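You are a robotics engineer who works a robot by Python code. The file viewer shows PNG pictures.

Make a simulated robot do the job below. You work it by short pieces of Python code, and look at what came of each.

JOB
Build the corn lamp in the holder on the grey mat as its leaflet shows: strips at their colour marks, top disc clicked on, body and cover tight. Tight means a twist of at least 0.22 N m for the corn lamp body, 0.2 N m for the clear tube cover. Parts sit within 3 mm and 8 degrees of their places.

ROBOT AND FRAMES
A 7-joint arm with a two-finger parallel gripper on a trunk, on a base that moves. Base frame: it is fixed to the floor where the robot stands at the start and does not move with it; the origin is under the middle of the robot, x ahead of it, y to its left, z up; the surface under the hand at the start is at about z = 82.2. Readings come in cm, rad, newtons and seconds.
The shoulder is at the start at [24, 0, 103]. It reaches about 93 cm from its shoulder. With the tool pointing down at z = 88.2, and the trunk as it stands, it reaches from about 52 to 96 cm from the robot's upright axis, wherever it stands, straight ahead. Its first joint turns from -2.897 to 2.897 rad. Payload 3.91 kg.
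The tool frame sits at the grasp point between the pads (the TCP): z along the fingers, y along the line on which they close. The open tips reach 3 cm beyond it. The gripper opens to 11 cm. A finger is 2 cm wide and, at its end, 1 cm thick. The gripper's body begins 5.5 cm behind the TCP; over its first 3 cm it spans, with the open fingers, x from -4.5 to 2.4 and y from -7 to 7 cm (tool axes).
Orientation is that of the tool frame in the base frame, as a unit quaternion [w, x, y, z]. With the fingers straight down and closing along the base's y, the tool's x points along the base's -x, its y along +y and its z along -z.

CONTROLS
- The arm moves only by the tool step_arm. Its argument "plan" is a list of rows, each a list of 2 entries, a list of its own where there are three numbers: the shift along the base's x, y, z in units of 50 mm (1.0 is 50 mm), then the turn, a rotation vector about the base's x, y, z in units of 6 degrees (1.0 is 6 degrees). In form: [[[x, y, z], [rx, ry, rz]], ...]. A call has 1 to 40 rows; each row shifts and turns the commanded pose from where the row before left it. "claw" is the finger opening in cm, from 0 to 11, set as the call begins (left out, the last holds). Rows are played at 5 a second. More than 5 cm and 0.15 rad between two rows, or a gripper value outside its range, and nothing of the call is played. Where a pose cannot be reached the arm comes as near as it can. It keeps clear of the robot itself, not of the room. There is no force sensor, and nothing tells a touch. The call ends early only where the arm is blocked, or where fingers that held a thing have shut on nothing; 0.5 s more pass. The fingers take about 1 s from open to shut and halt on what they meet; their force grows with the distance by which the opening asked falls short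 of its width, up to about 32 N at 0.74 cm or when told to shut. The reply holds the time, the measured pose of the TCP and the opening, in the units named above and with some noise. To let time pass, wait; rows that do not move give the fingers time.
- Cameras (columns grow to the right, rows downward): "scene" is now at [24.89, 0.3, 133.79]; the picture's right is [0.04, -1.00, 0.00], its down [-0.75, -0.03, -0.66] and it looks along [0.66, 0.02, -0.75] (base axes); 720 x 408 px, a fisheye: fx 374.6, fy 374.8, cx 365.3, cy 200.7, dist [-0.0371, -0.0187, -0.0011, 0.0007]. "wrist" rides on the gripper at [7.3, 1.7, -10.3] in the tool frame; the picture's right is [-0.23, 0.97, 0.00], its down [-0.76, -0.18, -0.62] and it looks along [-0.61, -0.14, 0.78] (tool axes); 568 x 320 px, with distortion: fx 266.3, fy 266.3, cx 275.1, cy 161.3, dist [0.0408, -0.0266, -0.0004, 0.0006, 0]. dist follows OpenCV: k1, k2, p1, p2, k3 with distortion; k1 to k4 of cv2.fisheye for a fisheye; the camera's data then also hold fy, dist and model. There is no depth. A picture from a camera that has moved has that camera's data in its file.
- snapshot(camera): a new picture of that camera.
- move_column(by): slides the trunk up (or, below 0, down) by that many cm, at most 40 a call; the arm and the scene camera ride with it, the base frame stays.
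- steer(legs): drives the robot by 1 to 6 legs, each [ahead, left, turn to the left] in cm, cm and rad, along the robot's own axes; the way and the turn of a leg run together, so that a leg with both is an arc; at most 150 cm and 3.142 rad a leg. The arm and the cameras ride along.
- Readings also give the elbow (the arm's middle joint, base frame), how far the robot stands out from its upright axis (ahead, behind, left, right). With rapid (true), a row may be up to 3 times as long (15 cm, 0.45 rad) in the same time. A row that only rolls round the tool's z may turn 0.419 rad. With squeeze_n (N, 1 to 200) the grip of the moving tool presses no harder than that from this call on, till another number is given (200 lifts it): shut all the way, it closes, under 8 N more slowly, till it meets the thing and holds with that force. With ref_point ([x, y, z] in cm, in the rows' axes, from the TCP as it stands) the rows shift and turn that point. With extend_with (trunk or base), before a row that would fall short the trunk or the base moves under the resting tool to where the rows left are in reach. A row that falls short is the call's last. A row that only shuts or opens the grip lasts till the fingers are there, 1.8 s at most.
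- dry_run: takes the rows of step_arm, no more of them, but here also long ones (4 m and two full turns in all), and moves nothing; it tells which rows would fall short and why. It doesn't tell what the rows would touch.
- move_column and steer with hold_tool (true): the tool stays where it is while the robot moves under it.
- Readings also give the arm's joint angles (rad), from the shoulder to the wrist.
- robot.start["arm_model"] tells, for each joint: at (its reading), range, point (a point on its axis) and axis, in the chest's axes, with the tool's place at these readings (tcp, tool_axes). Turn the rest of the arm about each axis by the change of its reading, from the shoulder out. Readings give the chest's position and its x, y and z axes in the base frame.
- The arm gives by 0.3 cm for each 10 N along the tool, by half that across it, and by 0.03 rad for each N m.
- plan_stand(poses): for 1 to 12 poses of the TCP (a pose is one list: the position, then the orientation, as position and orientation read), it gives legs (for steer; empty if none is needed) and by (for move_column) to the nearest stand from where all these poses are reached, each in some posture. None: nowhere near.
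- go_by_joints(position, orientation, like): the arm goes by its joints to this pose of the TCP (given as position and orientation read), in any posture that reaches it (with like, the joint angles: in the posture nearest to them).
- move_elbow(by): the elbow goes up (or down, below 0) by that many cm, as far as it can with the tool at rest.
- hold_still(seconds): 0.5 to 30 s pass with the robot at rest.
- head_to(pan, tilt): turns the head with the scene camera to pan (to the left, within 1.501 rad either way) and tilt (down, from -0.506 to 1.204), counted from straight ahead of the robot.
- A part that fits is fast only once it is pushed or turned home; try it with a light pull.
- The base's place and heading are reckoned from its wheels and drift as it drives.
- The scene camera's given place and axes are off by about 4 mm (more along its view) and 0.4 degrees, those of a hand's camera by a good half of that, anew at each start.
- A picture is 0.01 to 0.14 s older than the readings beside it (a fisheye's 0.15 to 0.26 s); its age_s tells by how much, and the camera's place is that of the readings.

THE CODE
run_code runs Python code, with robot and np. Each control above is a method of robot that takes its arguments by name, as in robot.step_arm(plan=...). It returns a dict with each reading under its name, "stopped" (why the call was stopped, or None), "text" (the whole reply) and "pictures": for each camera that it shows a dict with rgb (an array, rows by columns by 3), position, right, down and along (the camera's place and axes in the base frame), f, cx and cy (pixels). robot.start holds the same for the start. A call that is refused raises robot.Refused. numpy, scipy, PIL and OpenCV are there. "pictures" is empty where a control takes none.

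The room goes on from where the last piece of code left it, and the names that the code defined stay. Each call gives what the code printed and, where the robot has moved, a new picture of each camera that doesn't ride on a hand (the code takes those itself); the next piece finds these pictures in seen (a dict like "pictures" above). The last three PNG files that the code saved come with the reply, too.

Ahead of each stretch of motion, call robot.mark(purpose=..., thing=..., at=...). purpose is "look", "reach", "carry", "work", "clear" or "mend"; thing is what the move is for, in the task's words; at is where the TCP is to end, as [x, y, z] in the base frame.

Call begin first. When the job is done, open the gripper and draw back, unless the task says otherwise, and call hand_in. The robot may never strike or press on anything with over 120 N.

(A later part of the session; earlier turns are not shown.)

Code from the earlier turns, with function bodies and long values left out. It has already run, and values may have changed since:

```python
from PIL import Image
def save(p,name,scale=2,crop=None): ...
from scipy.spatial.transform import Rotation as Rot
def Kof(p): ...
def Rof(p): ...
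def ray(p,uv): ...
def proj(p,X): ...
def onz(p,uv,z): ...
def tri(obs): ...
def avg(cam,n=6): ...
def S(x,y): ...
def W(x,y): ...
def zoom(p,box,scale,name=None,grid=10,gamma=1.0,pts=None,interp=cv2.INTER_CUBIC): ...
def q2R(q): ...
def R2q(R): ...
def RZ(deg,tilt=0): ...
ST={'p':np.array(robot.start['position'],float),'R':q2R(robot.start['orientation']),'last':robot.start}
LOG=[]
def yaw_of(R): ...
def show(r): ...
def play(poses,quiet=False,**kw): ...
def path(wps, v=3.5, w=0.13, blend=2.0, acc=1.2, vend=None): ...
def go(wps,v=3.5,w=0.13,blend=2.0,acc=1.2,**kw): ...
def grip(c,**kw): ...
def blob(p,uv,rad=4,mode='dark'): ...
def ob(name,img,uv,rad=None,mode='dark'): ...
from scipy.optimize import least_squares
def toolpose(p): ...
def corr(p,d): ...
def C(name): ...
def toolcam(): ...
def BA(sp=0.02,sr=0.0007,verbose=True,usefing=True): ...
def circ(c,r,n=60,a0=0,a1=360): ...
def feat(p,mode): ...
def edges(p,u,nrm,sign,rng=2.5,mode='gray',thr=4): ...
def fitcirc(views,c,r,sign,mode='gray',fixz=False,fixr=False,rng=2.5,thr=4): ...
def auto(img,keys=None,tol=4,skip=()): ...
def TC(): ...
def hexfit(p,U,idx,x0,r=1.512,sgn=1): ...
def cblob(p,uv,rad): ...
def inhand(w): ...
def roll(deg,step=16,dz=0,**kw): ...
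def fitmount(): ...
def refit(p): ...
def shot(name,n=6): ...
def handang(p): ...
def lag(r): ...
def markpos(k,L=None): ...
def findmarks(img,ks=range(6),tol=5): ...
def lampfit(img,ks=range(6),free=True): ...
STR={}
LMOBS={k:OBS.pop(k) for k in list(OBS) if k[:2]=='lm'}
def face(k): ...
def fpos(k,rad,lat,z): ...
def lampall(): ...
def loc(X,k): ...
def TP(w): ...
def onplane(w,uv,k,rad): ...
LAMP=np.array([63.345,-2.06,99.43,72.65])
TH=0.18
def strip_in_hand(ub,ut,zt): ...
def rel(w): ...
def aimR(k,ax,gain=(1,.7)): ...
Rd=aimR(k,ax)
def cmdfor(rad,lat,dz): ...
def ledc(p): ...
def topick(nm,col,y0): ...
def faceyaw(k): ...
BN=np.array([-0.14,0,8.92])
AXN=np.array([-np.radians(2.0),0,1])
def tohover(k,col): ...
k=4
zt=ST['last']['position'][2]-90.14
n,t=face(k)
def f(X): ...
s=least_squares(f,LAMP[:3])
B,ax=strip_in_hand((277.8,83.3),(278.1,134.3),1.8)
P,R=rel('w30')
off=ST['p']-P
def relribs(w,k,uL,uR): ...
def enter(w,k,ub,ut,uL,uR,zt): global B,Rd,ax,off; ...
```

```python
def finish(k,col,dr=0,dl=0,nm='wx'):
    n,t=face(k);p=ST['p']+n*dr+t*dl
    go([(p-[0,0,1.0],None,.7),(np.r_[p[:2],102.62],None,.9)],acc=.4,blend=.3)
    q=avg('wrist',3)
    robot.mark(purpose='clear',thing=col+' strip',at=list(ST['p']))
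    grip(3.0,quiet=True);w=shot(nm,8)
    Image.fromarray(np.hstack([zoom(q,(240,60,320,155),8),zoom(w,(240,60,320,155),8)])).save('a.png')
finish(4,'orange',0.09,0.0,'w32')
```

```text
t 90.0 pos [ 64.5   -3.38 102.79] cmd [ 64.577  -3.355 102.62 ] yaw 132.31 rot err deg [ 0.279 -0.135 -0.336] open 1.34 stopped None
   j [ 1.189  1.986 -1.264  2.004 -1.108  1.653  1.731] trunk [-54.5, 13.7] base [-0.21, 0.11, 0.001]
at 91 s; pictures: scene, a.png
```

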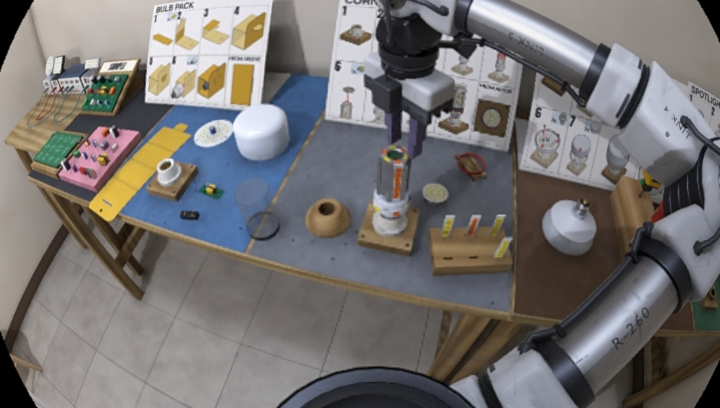

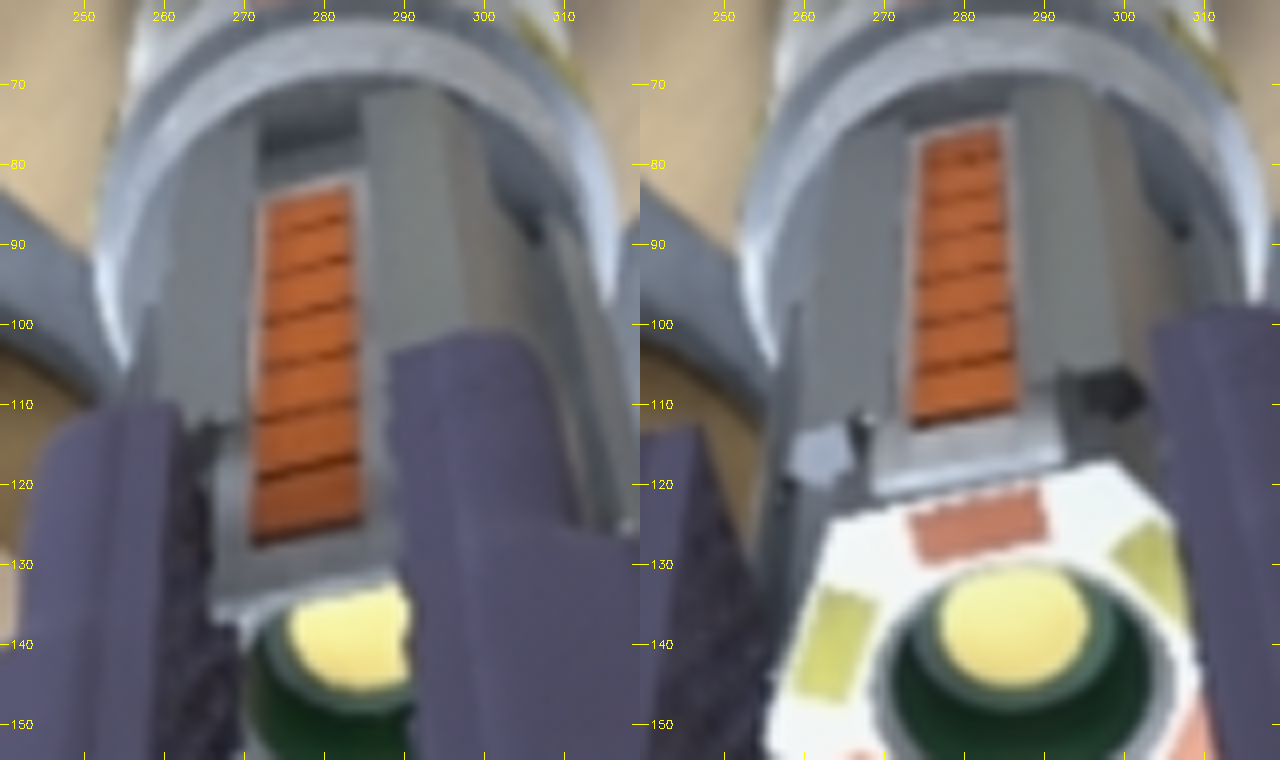

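```python
r=topick('E','orange',faceyaw(4))
shot('w33',8);zoom(w33,(235,60,325,160),7,'b.png')
```

```text
t 97.8 pos [ 60.47 -15.24  91.92] cmd [ 60.392 -15.113  91.9  ] yaw 1.95 rot err deg [ 0.112  0.117 -0.252] open 3.06 stopped None
   j [ 1.48   1.695 -1.372  2.145 -1.354  1.669 -2.489] trunk [-54.5, 13.7] base [-0.21, 0.11, 0.001]
at 98 s; pictures: scene, b.png
```

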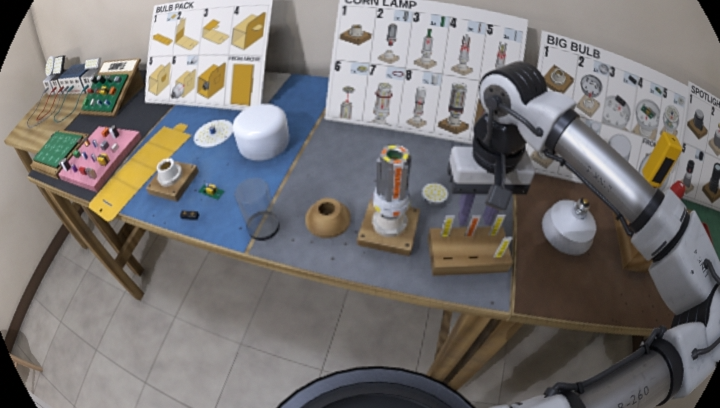

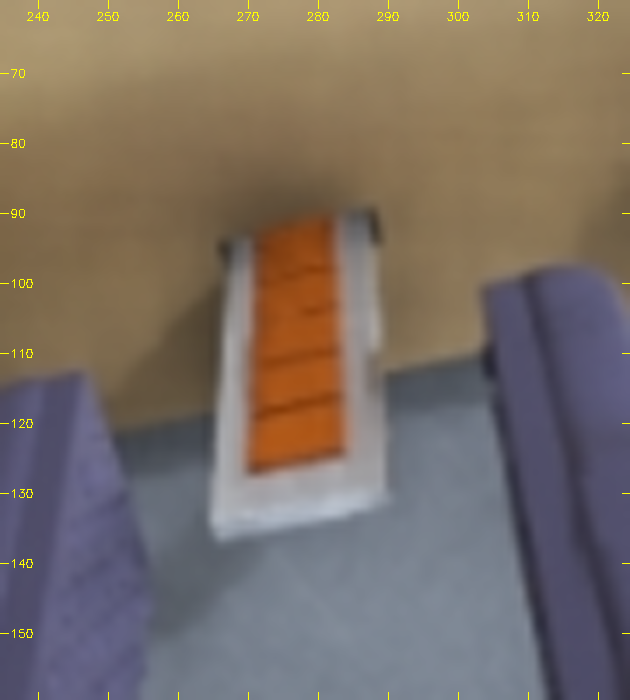

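```python
grip(0,squeeze_n=10)
k=0;zt=ST['last']['position'][2]-90.14;print('zt',zt)
r=tohover(k,'orange')
shot('w34',10);shot('s34',8)
zoom(w34,(245,55,315,145),12,'a.png');zoom(s34,(360,90,420,175),9,'b.png',gamma=.8)
```

```text
t 99.6 pos [ 60.46 -15.24  91.93] cmd [ 60.392 -15.113  91.9  ] yaw 1.95 rot err deg [ 0.112  0.117 -0.252] open 1.34 stopped None
   j [ 1.482  1.695 -1.372  2.145 -1.354  1.669 -2.489] trunk [-54.5, 13.7] base [-0.21, 0.11, 0.001]
zt 1.7900000000000063
t 103.5 pos [ 64.16  -0.05 109.07] cmd [ 63.95   -0.124 109.049] yaw -107.50 rot err deg [-0.077  0.237 -0.145] open 1.34 stopped None
   j [ 1.112  2.03  -1.154  1.883 -0.981  1.752 -0.328] trunk [-54.5, 13.7] base [-0.21, 0.11, 0.001]
at 104 s; pictures: scene, a.png, b.png
```

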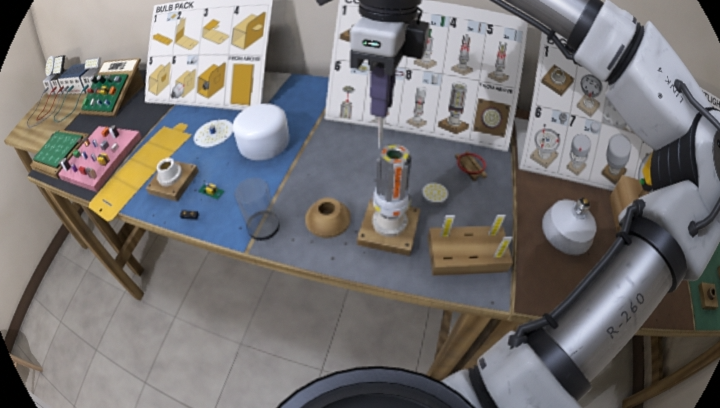

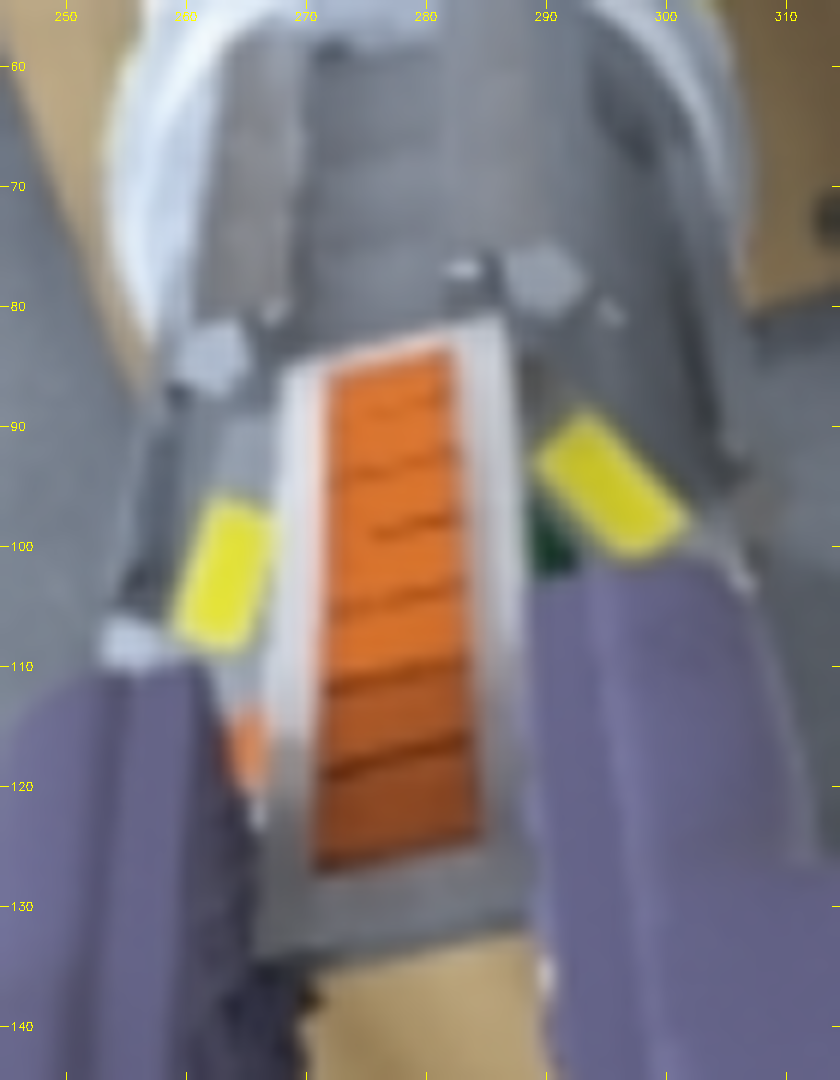

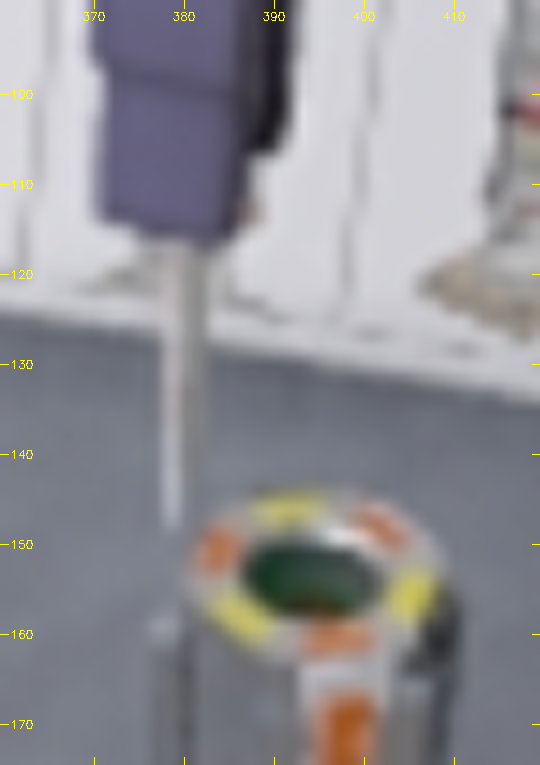

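```python
r=enter('w34',0,(277.6,82.8),(277.8,133.8),(262.3,84.3),(289.8,78),1.78)
shot('w35',8);zoom(w35,(245,55,315,145),10,'a.png');print(ledc(w34),ledc(w35))
```

```text
in hand: bottom front [-0.158 -0.004  8.98 ] top front [ 0.147 -0.053  1.78 ] lean deg [-2.429  0.396]
ribs [ 1.953 -1.178  1.944  1.079]
bottom now [2.325 0.214 0.647]
off [-0.25  -0.069 -0.008]
t 105.7 pos [ 63.81  -0.38 106.64] cmd [ 63.652  -0.42  106.501] yaw -107.50 rot err deg [-0.109  0.272 -0.143] open 1.34 stopped None
   j [ 1.134  1.991 -1.176  1.944 -1.011  1.712 -0.319] trunk [-54.5, 13.7] base [-0.21, 0.11, 0.001]
(np.int64(85), np.int64(125), np.float64(41.11), np.float64(105.39)) (np.int64(84), np.int64(126), np.float64(43.02), np.float64(104.53))
at 106 s; pictures: scene, a.png
```

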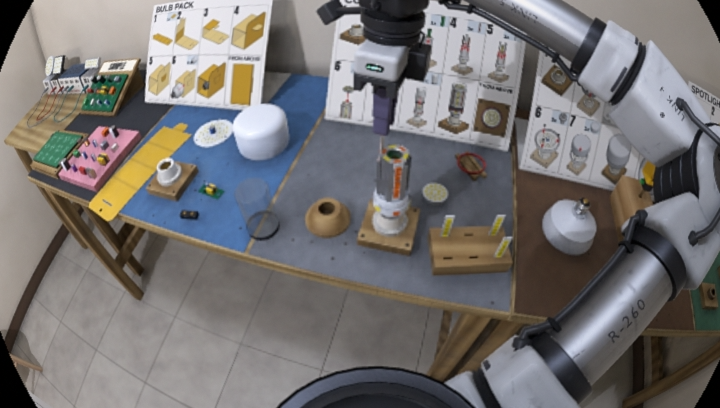

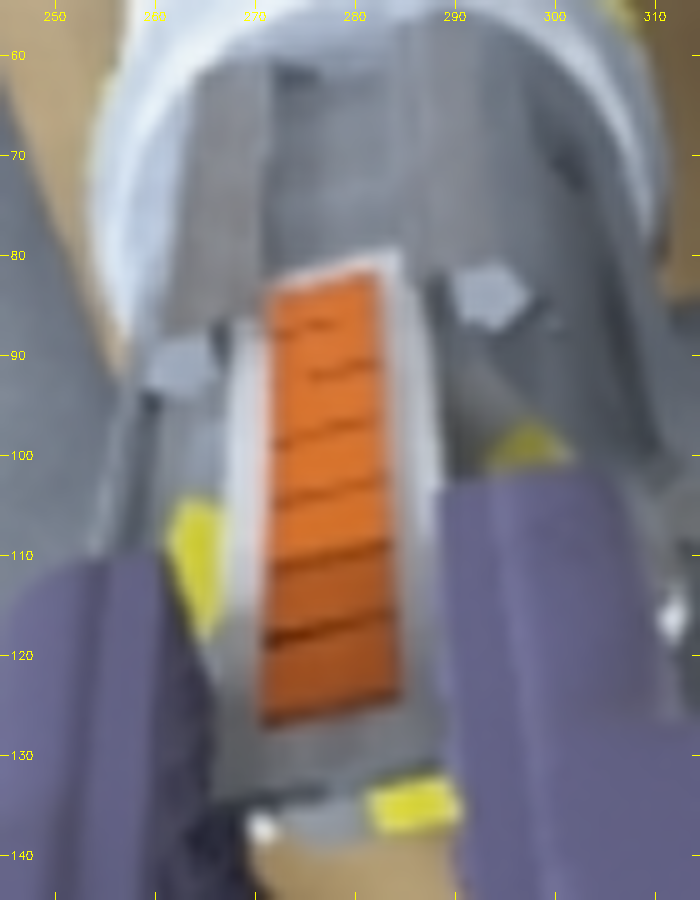

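```python
finish(0,'orange',0.12,0.0,'w36')
```

```text
t 107.4 pos [ 63.78  -0.38 102.66] cmd [ 63.688  -0.306 102.62 ] yaw -107.50 rot err deg [-0.134  0.111 -0.147] open 1.34 stopped None
   j [ 1.14   1.948 -1.236  2.014 -1.07   1.651 -0.297] trunk [-54.5, 13.7] base [-0.21, 0.11, 0.001]
at 108 s; pictures: scene, a.png
```

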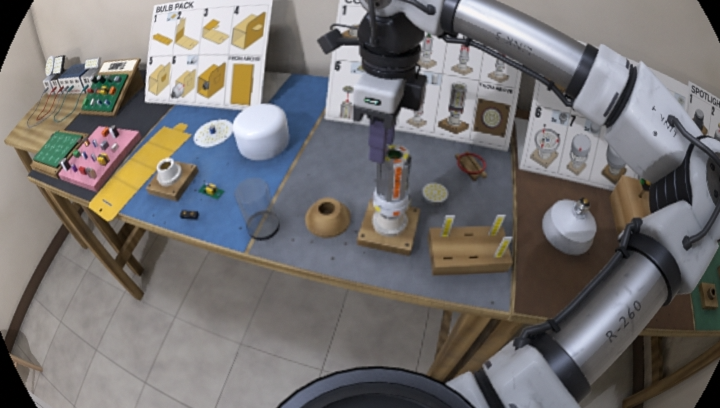

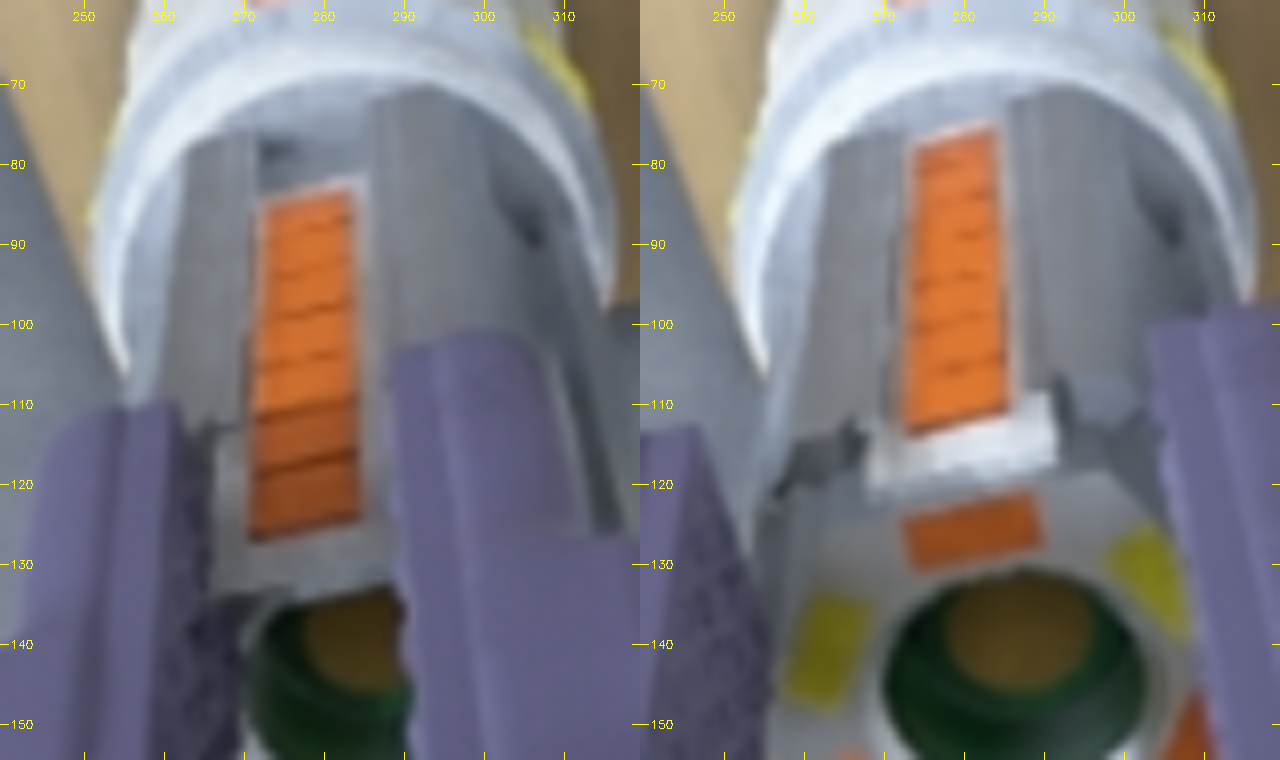

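```python
r=topick('C','yellow',faceyaw(0))
shot('w37',8);zoom(w37,(235,60,325,160),7,'b.png')
```

```text
t 112.2 pos [ 56.27 -19.61  91.95] cmd [ 56.182 -19.488  91.9  ] yaw 2.06 rot err deg [-0.227 -0.119 -0.138] open 3.04 stopped None
   j [ 1.663  1.689 -1.354  2.204 -1.347  1.674 -2.613] trunk [-54.5, 13.7] base [-0.21, 0.11, 0.001]
at 112 s; pictures: scene, b.png
```

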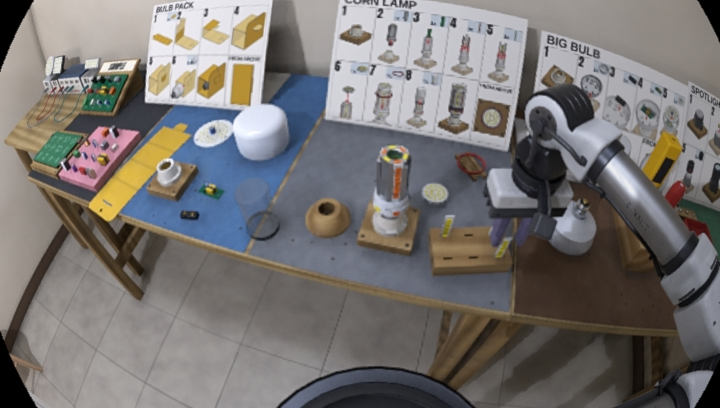

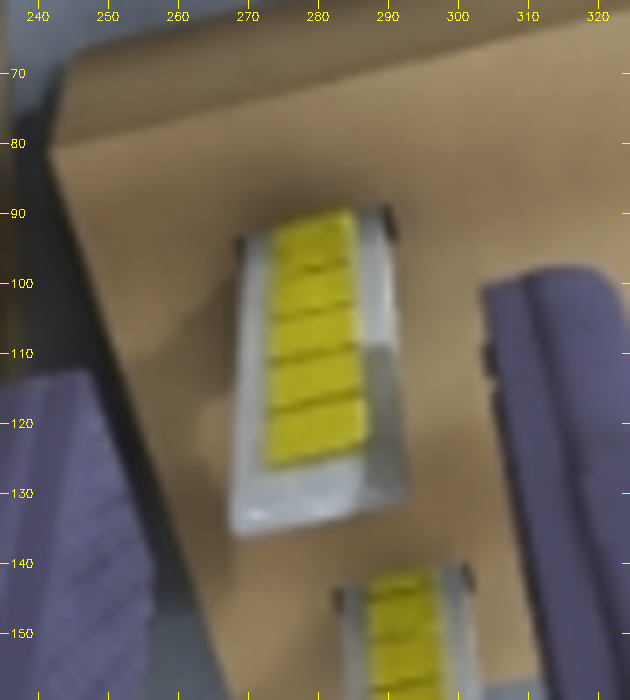

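```python
def tohover(k,col,w=0.147):
    Rd=aimR(k,AXN);tgt=fpos(k,2.25,0,LAMP[2]+0.7)-Rd.apply(BN);p=ST['p'].copy();y0=2.2;y1=faceyaw(k)
    robot.mark(purpose='carry',thing=col+' strip',at=list(np.r_[tgt[:2],102.6]))
    Y=lambda f:RZ(y0+(y1-y0)*f)
    ps=path([(p+[0,0,3.0],None,1.5),((p[0],p[1],106),Y(.33)),(np.r_[(0.7*p+0.3*tgt)[:2],110.3],Y(.55)),(tgt+[0,0,1.2],Rot.from_euler('z',-(y1-y0)*.03,degrees=True)*Rd),(tgt,Rd,1.5)],blend=1.3,w=w)
    return play(ps,**({'rapid':True} if w>.15 else {}))
play([(ST['p']+[0,0.08,0],ST['R'])],claw=0,squeeze_n=10)
k=3;zt=ST['last']['position'][2]-90.14;print('zt',zt,faceyaw(3))
r=tohover(k,'yellow',w=0.19)
shot('w38',10);shot('s38',8)
zoom(w38,(245,55,315,145),12,'a.png');zoom(s38,(370,90,430,175),9,'b.png',gamma=.8)
```

```text
t 114.2 pos [ 56.2  -19.5   91.95] cmd [ 56.182 -19.408  91.9  ] yaw 2.06 rot err deg [-0.227 -0.119 -0.138] open 1.37 stopped None
   j [ 1.662  1.689 -1.354  2.206 -1.349  1.672 -2.608] trunk [-54.5, 13.7] base [-0.21, 0.11, 0.001]
zt 1.8100000000000023 -287.35
t 120.9 pos [ 62.81  -4.1  109.28] cmd [ 62.725  -4.044 109.049] yaw 72.50 rot err deg [ 0.145 -0.33  -0.144] open 1.37 stopped None
   j [ 1.236  2.098 -1.173  1.911 -0.955  1.747  2.707] trunk [-54.5, 13.7] base [-0.21, 0.11, 0.001]
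at 121 s; pictures: scene, a.png, b.png
```

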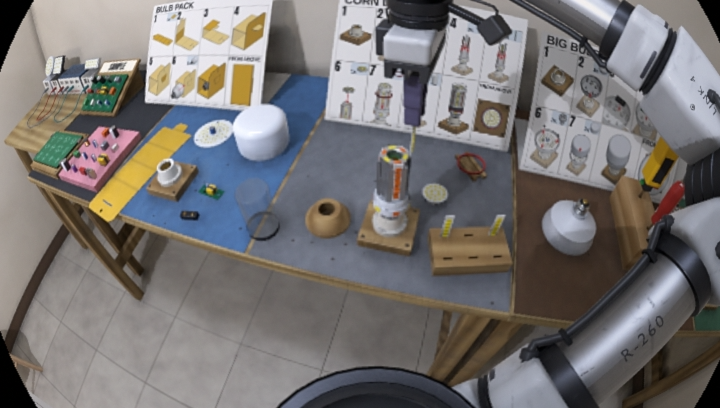

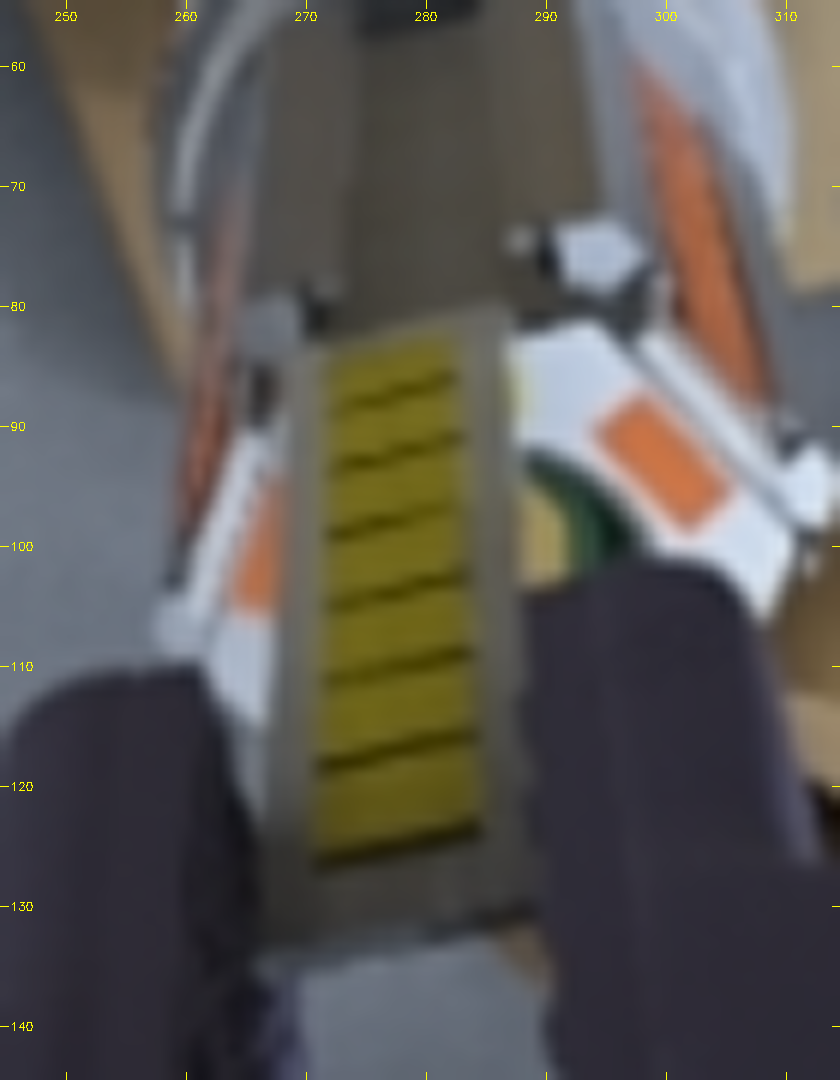

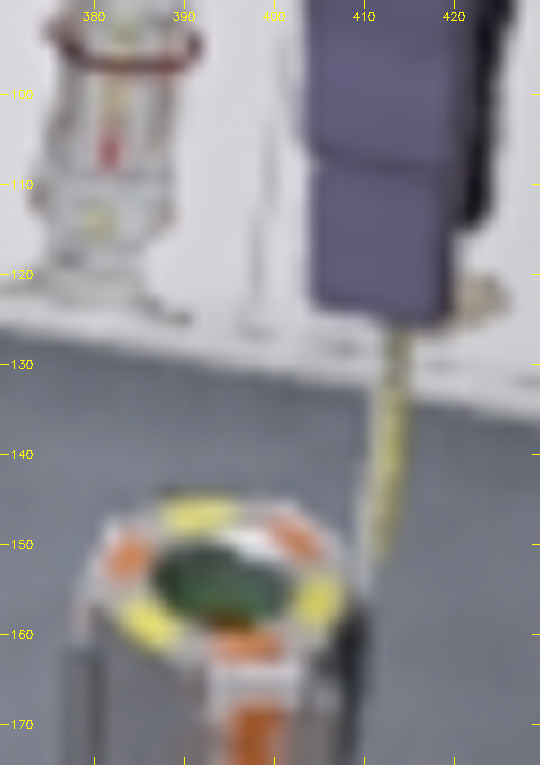

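```python
def enter(w,k,ub,ut,uL,uR,zt):
    global B,ax,off,Rd
    B,ax=strip_in_hand(ub,ut,zt);P,R=relribs(w,k,uL,uR);print('bottom now',loc(P+R.apply(B),k))
    off=ST['p']+ST['R'].apply(B)-(P+R.apply(B));Rd=aimR(k,ax,(1,.3));print('off',off)
    c=lambda rad,dz:fpos(k,rad,0,LAMP[2]+dz)-Rd.apply(B)+off
    return go([(c(2.27,-0.15),Rd,.45),(c(2.06,-0.45),Rd,.2),(c(2.06,-1.0),Rd,.3),(c(2.1,-1.9),Rd,.45)],acc=.3,blend=.1)
print([np.array(l[2]['elbow']) for l in LOG[-8:]])
r=enter('w38',3,(278,81.6),(278,133.3),(266.8,81.8),(294.2,75.6),1.8)
shot('w39',8);zoom(w39,(245,55,315,145),10,'a.png',gamma=.8);print(ledc(w38),ledc(w39))
```

```text
[array([ 30.33, -35.02, 108.17]), array([ 41.19, -26.91, 120.13]), array([ 40.73, -28.04, 118.93]), array([ 41.05, -28.63, 117.34]), array([ 41.05, -28.63, 117.34]), array([ 24.04, -35.67, 108.3 ]), array([ 24.17, -35.92, 108.11]), array([ 37.24, -27.82, 122.65])]
in hand: bottom front [-0.083  0.044  9.   ] top front [ 0.163 -0.038  1.8  ] lean deg [-1.958  0.659]
ribs [ 1.929 -1.095  1.913  1.155]
bottom now [ 2.362 -0.111  0.838]
off [-0.133  0.097 -0.216]
t 123.0 pos [ 62.93  -3.64 106.56] cmd [ 62.665  -3.758 106.311] yaw 72.59 rot err deg [ 0.166 -0.127 -0.055] open 1.37 stopped None
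   j [ 1.234  2.075 -1.215  1.967 -0.984  1.695  2.728] trunk [-54.5, 13.7] base [-0.21, 0.11, 0.001]
(np.int64(84), np.int64(125), np.float64(42.32), np.float64(104.61)) (np.int64(84), np.int64(125), np.float64(42.5), np.float64(104.42))
at 123 s; pictures: scene, a.png
```

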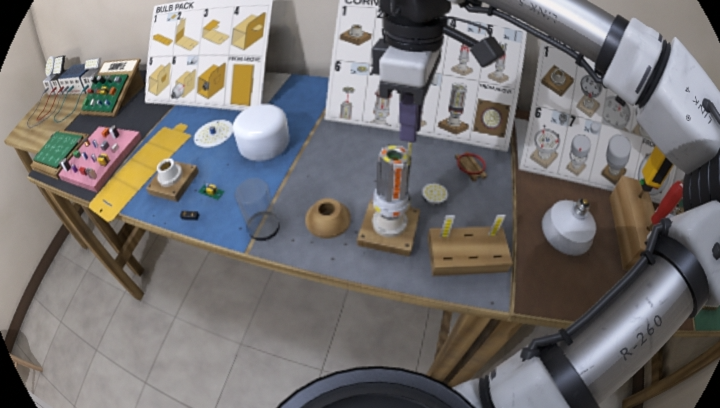

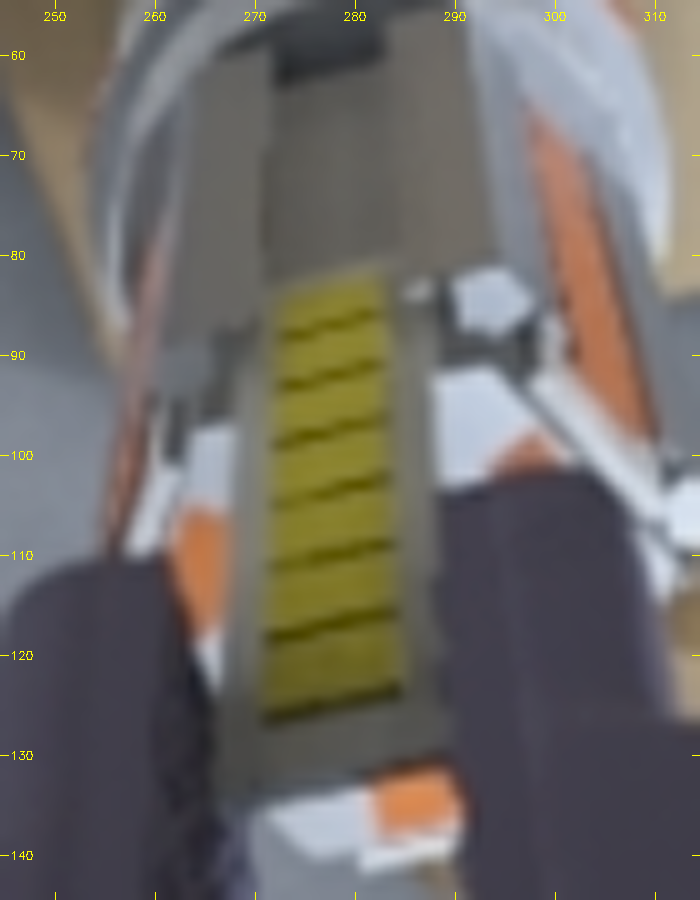

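```python
finish(3,'yellow',0.03,0.0,'w40')
```

```text
t 124.6 pos [ 62.85  -3.71 102.75] cmd [ 62.657  -3.786 102.62 ] yaw 72.59 rot err deg [ 0.166 -0.127 -0.055] open 1.37 stopped None
   j [ 1.236  2.042 -1.276  2.03  -1.037  1.63   2.747] trunk [-54.5, 13.7] base [-0.21, 0.11, 0.001]
at 125 s; pictures: scene, a.png
```

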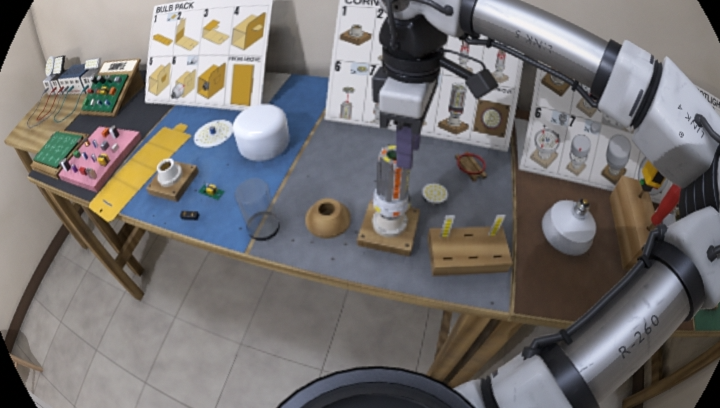

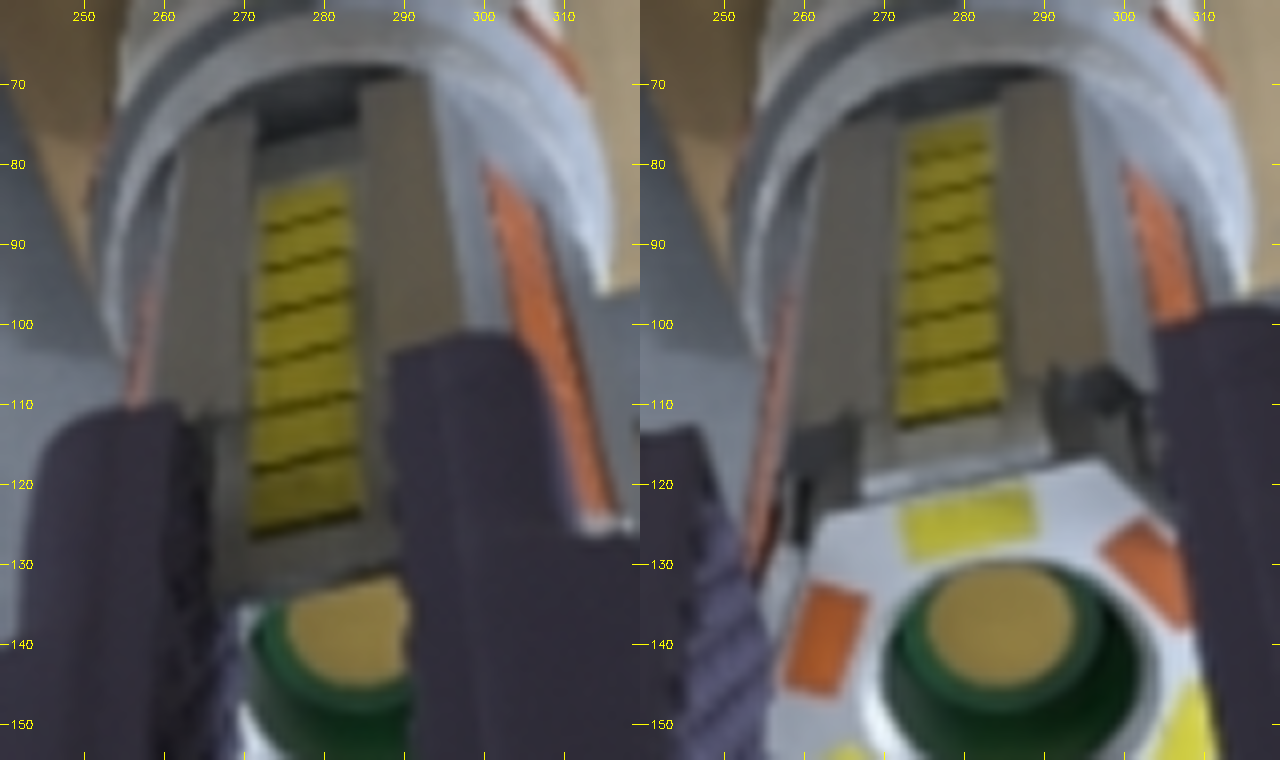

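```python
def topick(nm,col,y0,w=0.147):
    a=STR[nm];p=ST['p'].copy();y1=2.2
    robot.mark(purpose='reach',thing=col+' strip',at=[a[0],a[1],91.9])
    pts=[p+[0,0,2.0],np.r_[(p[:2]+a[:2])/2,104.6],np.r_[a[:2],102.5],np.r_[a[:2],95.5]]
    fr=[0.04,0.38,0.72,1.0]
    return go([(q,RZ(y0+(y1-y0)*f)) for q,f in zip(pts,fr)]+[(np.r_[a[:2],91.9],None,1.3)],blend=1.8,w=w,claw=3.0,**({'rapid':True} if w>.15 else {}))
STR['F']=STR['F']+[-0.03,0.05,0];STR['D']=STR['D']+[-0.03,0.03,0]
r=topick('F','yellow',faceyaw(3),w=0.19)
shot('w41',8);zoom(w41,(235,60,325,160),7,'b.png')
```

```text
t 132.2 pos [ 60.57 -19.41  92.16] cmd [ 60.527 -19.291  91.9  ] yaw 1.95 rot err deg [ 0.227  0.119 -0.252] open 3.05 stopped None
   j [ 1.538  1.674 -1.368  2.08  -1.379  1.695 -2.613] trunk [-54.5, 13.7] base [-0.21, 0.11, 0.001]
at 132 s; pictures: scene, b.png
```

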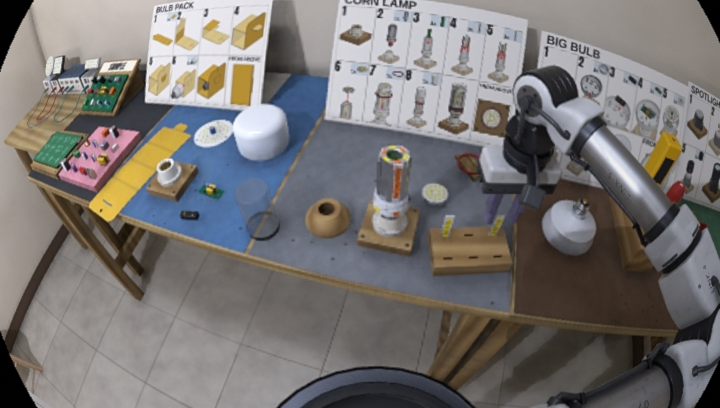

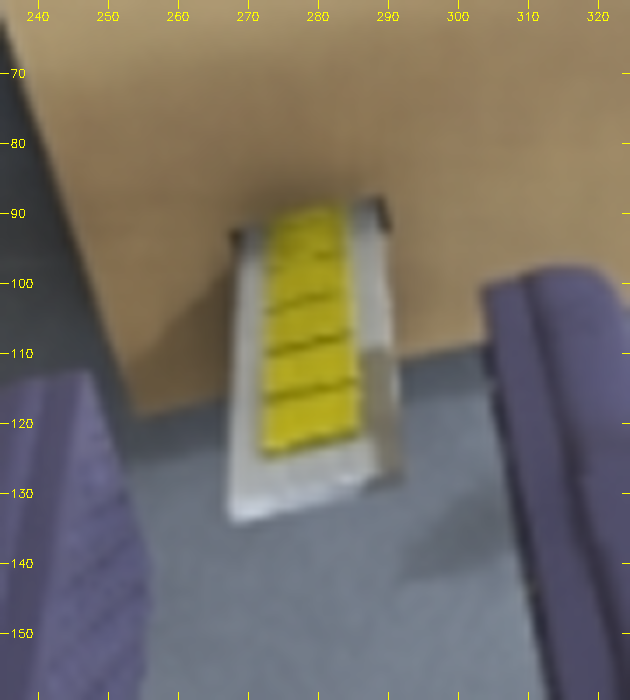

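```python
play([(ST['p']+[-0.03,0.07,-0.2],ST['R']),(ST['p']+[-0.03,0.07,-0.2],ST['R'])],claw=0,squeeze_n=10)
print(ST['last']['opening'])
assert 1.25<ST['last']['opening']<1.45
k=5;zt=ST['last']['position'][2]-90.14;print('zt',zt,faceyaw(5))
r=tohover(k,'yellow')
shot('w42',10);shot('s42',8)
zoom(w42,(245,55,315,145),12,'a.png');zoom(w42,(0,0,568,260),2.4,'b.png',grid=50)
```

```text
t 133.3 pos [ 60.55 -19.27  92.01] cmd [ 60.497 -19.221  91.7  ] yaw 1.95 rot err deg [ 0.227  0.119 -0.252] open 2.15 stopped None
   j [ 1.538  1.672 -1.372  2.082 -1.384  1.693 -2.609] trunk [-54.5, 13.7] base [-0.21, 0.11, 0.001]
2.15
Traceback (most recent call last):
  File "code55", line 4, in <module>
    assert 1.25<ST['last']['opening']<1.45
           ^^^^^^^^^^^^^^^^^^^^^^^^^^^^^^^
AssertionError
at 133 s; pictures: scene
```

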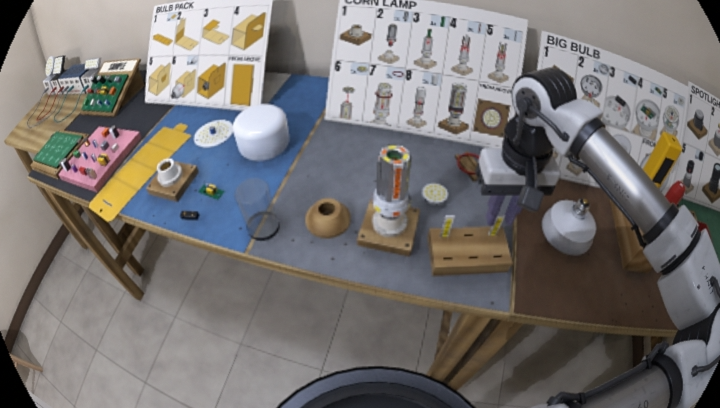

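```python
grip(0,squeeze_n=10)
assert 1.25<ST['last']['opening']<1.45
k=5;zt=ST['last']['position'][2]-90.14;print('zt',zt,faceyaw(5))
r=tohover(k,'yellow')
shot('w42',10);shot('s42',8)
zoom(w42,(245,55,315,145),12,'a.png');zoom(w42,(0,0,568,260),2.4,'b.png',grid=50)
```

```text
t 134.1 pos [ 60.55 -19.27  92.01] cmd [ 60.497 -19.221  91.7  ] yaw 1.95 rot err deg [ 0.227  0.119 -0.252] open 1.34 stopped None
   j [ 1.538  1.672 -1.372  2.082 -1.384  1.693 -2.609] trunk [-54.5, 13.7] base [-0.21, 0.11, 0.001]
zt 1.8700000000000045 -167.35000000000002
t 139.6 pos [ 65.22  -1.64 109.3 ] cmd [ 65.373  -1.605 109.049] yaw -167.14 rot err deg [-0.088 -0.2    0.205] open 1.33 stopped None
   j [ 1.117  2.016 -1.154  1.859 -1.035  1.772  0.677] trunk [-54.5, 13.7] base [-0.21, 0.11, 0.001]
at 140 s; pictures: scene, a.png, b.png
```

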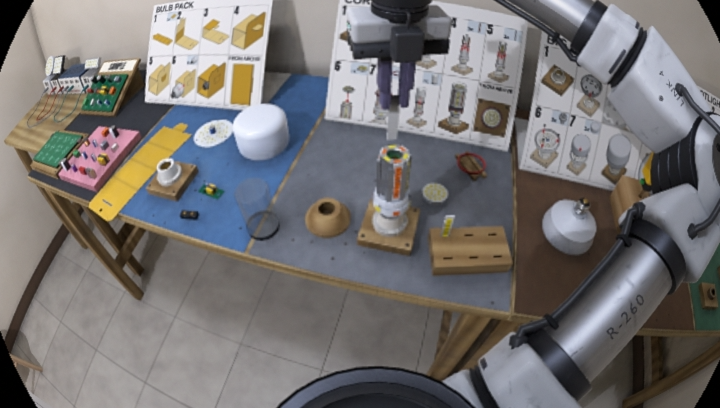

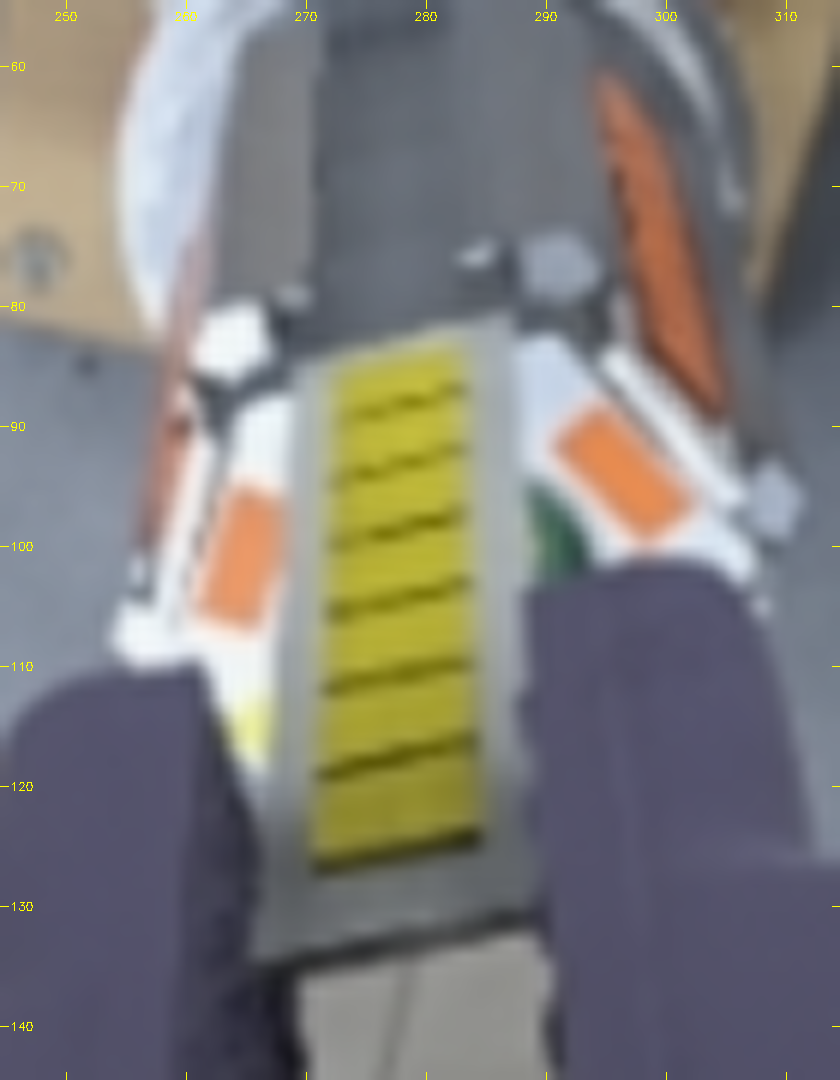

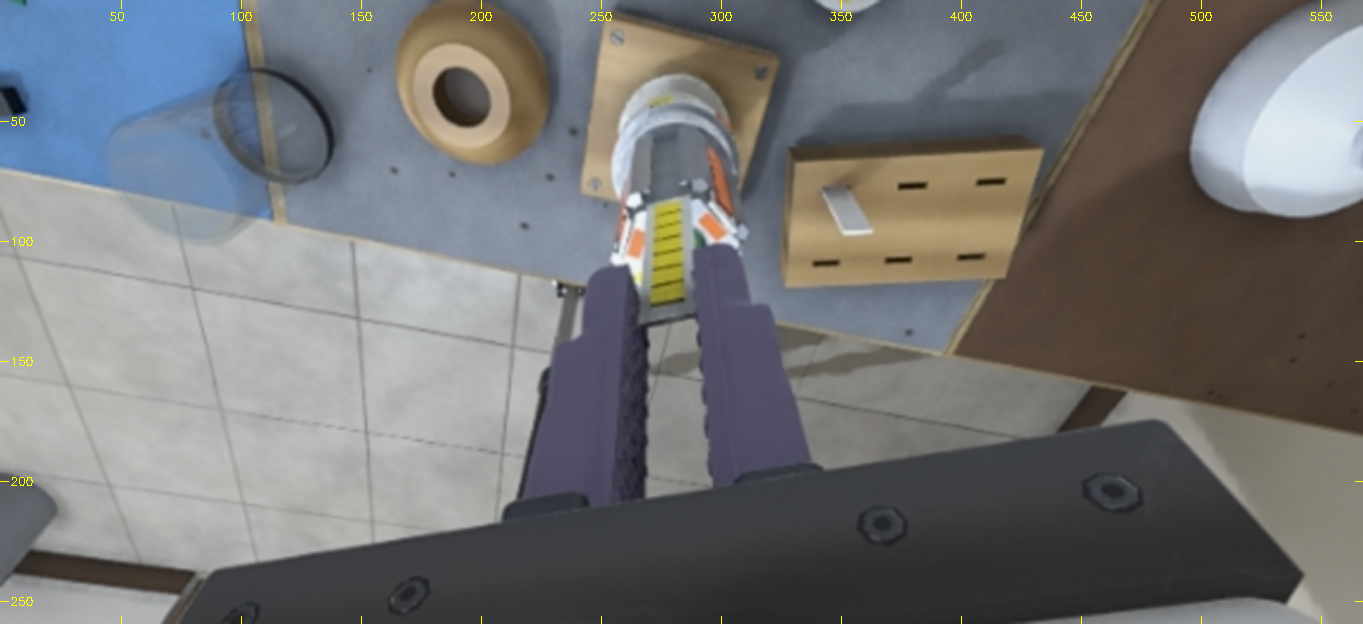

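```python
r=enter('w42',5,(278.4,82.6),(277.8,133.7),(263.8,83),(291.2,76.7),1.85)
shot('w43',8);zoom(w43,(245,55,315,145),10,'a.png',gamma=.9);print(ledc(w42),ledc(w43))
```

```text
in hand: bottom front [-0.185  0.053  9.05 ] top front [ 0.109 -0.061  1.85 ] lean deg [-2.342  0.905]
ribs [ 1.83  -1.19   1.832  1.075]
bottom now [2.301 0.145 0.818]
off [-0.109  0.07  -0.25 ]
t 141.9 pos [ 65.23  -1.66 106.57] cmd [ 65.102  -1.561 106.331] yaw -167.26 rot err deg [ 0.181 -0.204  0.096] open 1.33 stopped None
   j [ 1.134  1.981 -1.183  1.922 -1.068  1.723  0.695] trunk [-54.5, 13.7] base [-0.21, 0.11, 0.001]
(np.int64(85), np.int64(125), np.float64(41.11), np.float64(105.43)) (np.int64(87), np.int64(125), np.float64(38.91), np.float64(106.42))
at 142 s; pictures: scene, a.png
```

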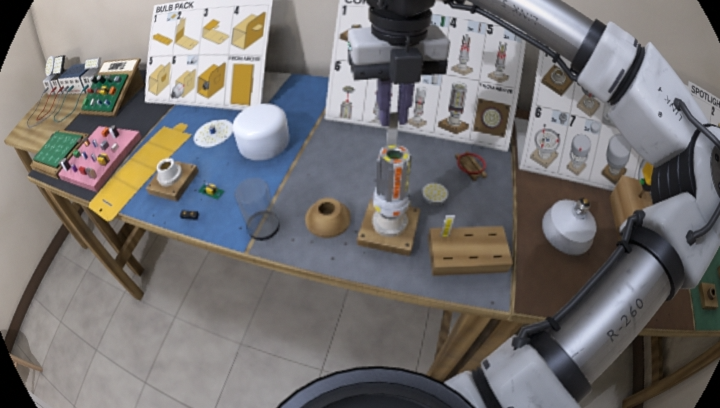

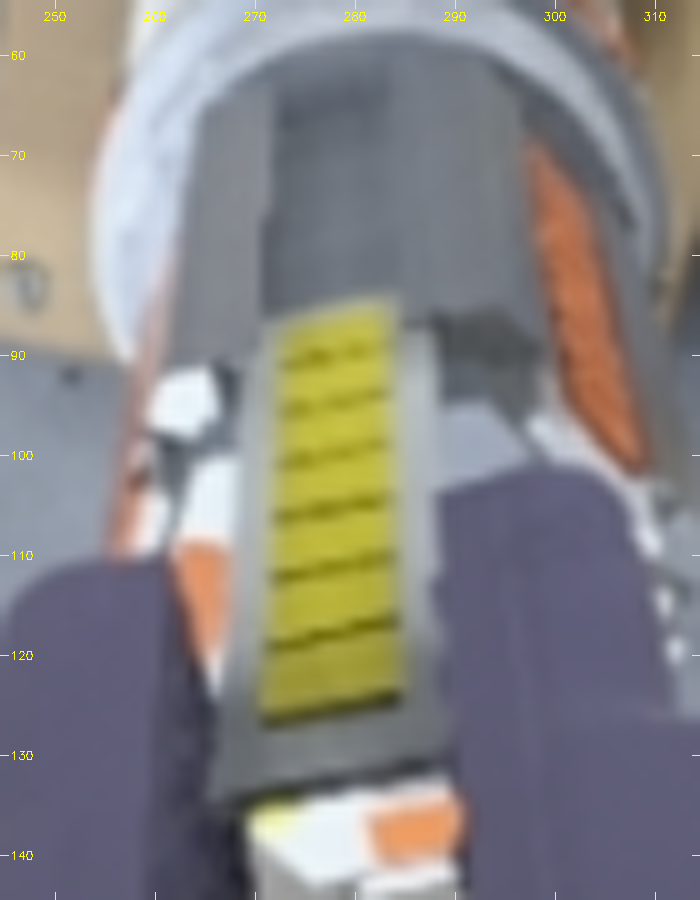

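```python
def finish(k,col,dr=0,dl=0,nm='wx'):
    n,t=face(k);p=ST['p']+n*dr+t*dl;dz=np.clip(ST['last']['position'][2]-ST['p'][2],0,.2)
    go([(p-[0,0,1.0],None,.7),(np.r_[p[:2],102.7-dz],None,.9)],acc=.4,blend=.3)
    q=avg('wrist',3)
    robot.mark(purpose='clear',thing=col+' strip',at=list(ST['p']))
    grip(3.0,quiet=True);w=shot(nm,8)
    Image.fromarray(np.hstack([zoom(q,(240,60,320,155),8),zoom(w,(240,60,320,155),8)])).save('a.png')
finish(5,'yellow',-0.18,0.0,'w44')
```

```text
t 143.6 pos [ 65.1   -1.79 102.74] cmd [ 64.927  -1.6   102.5  ] yaw -167.13 rot err deg [ 0.306 -0.308  0.224] open 1.33 stopped None
   j [ 1.148  1.936 -1.239  1.995 -1.122  1.662  0.716] trunk [-54.5, 13.7] base [-0.21, 0.11, 0.001]
at 144 s; pictures: scene, a.png
```

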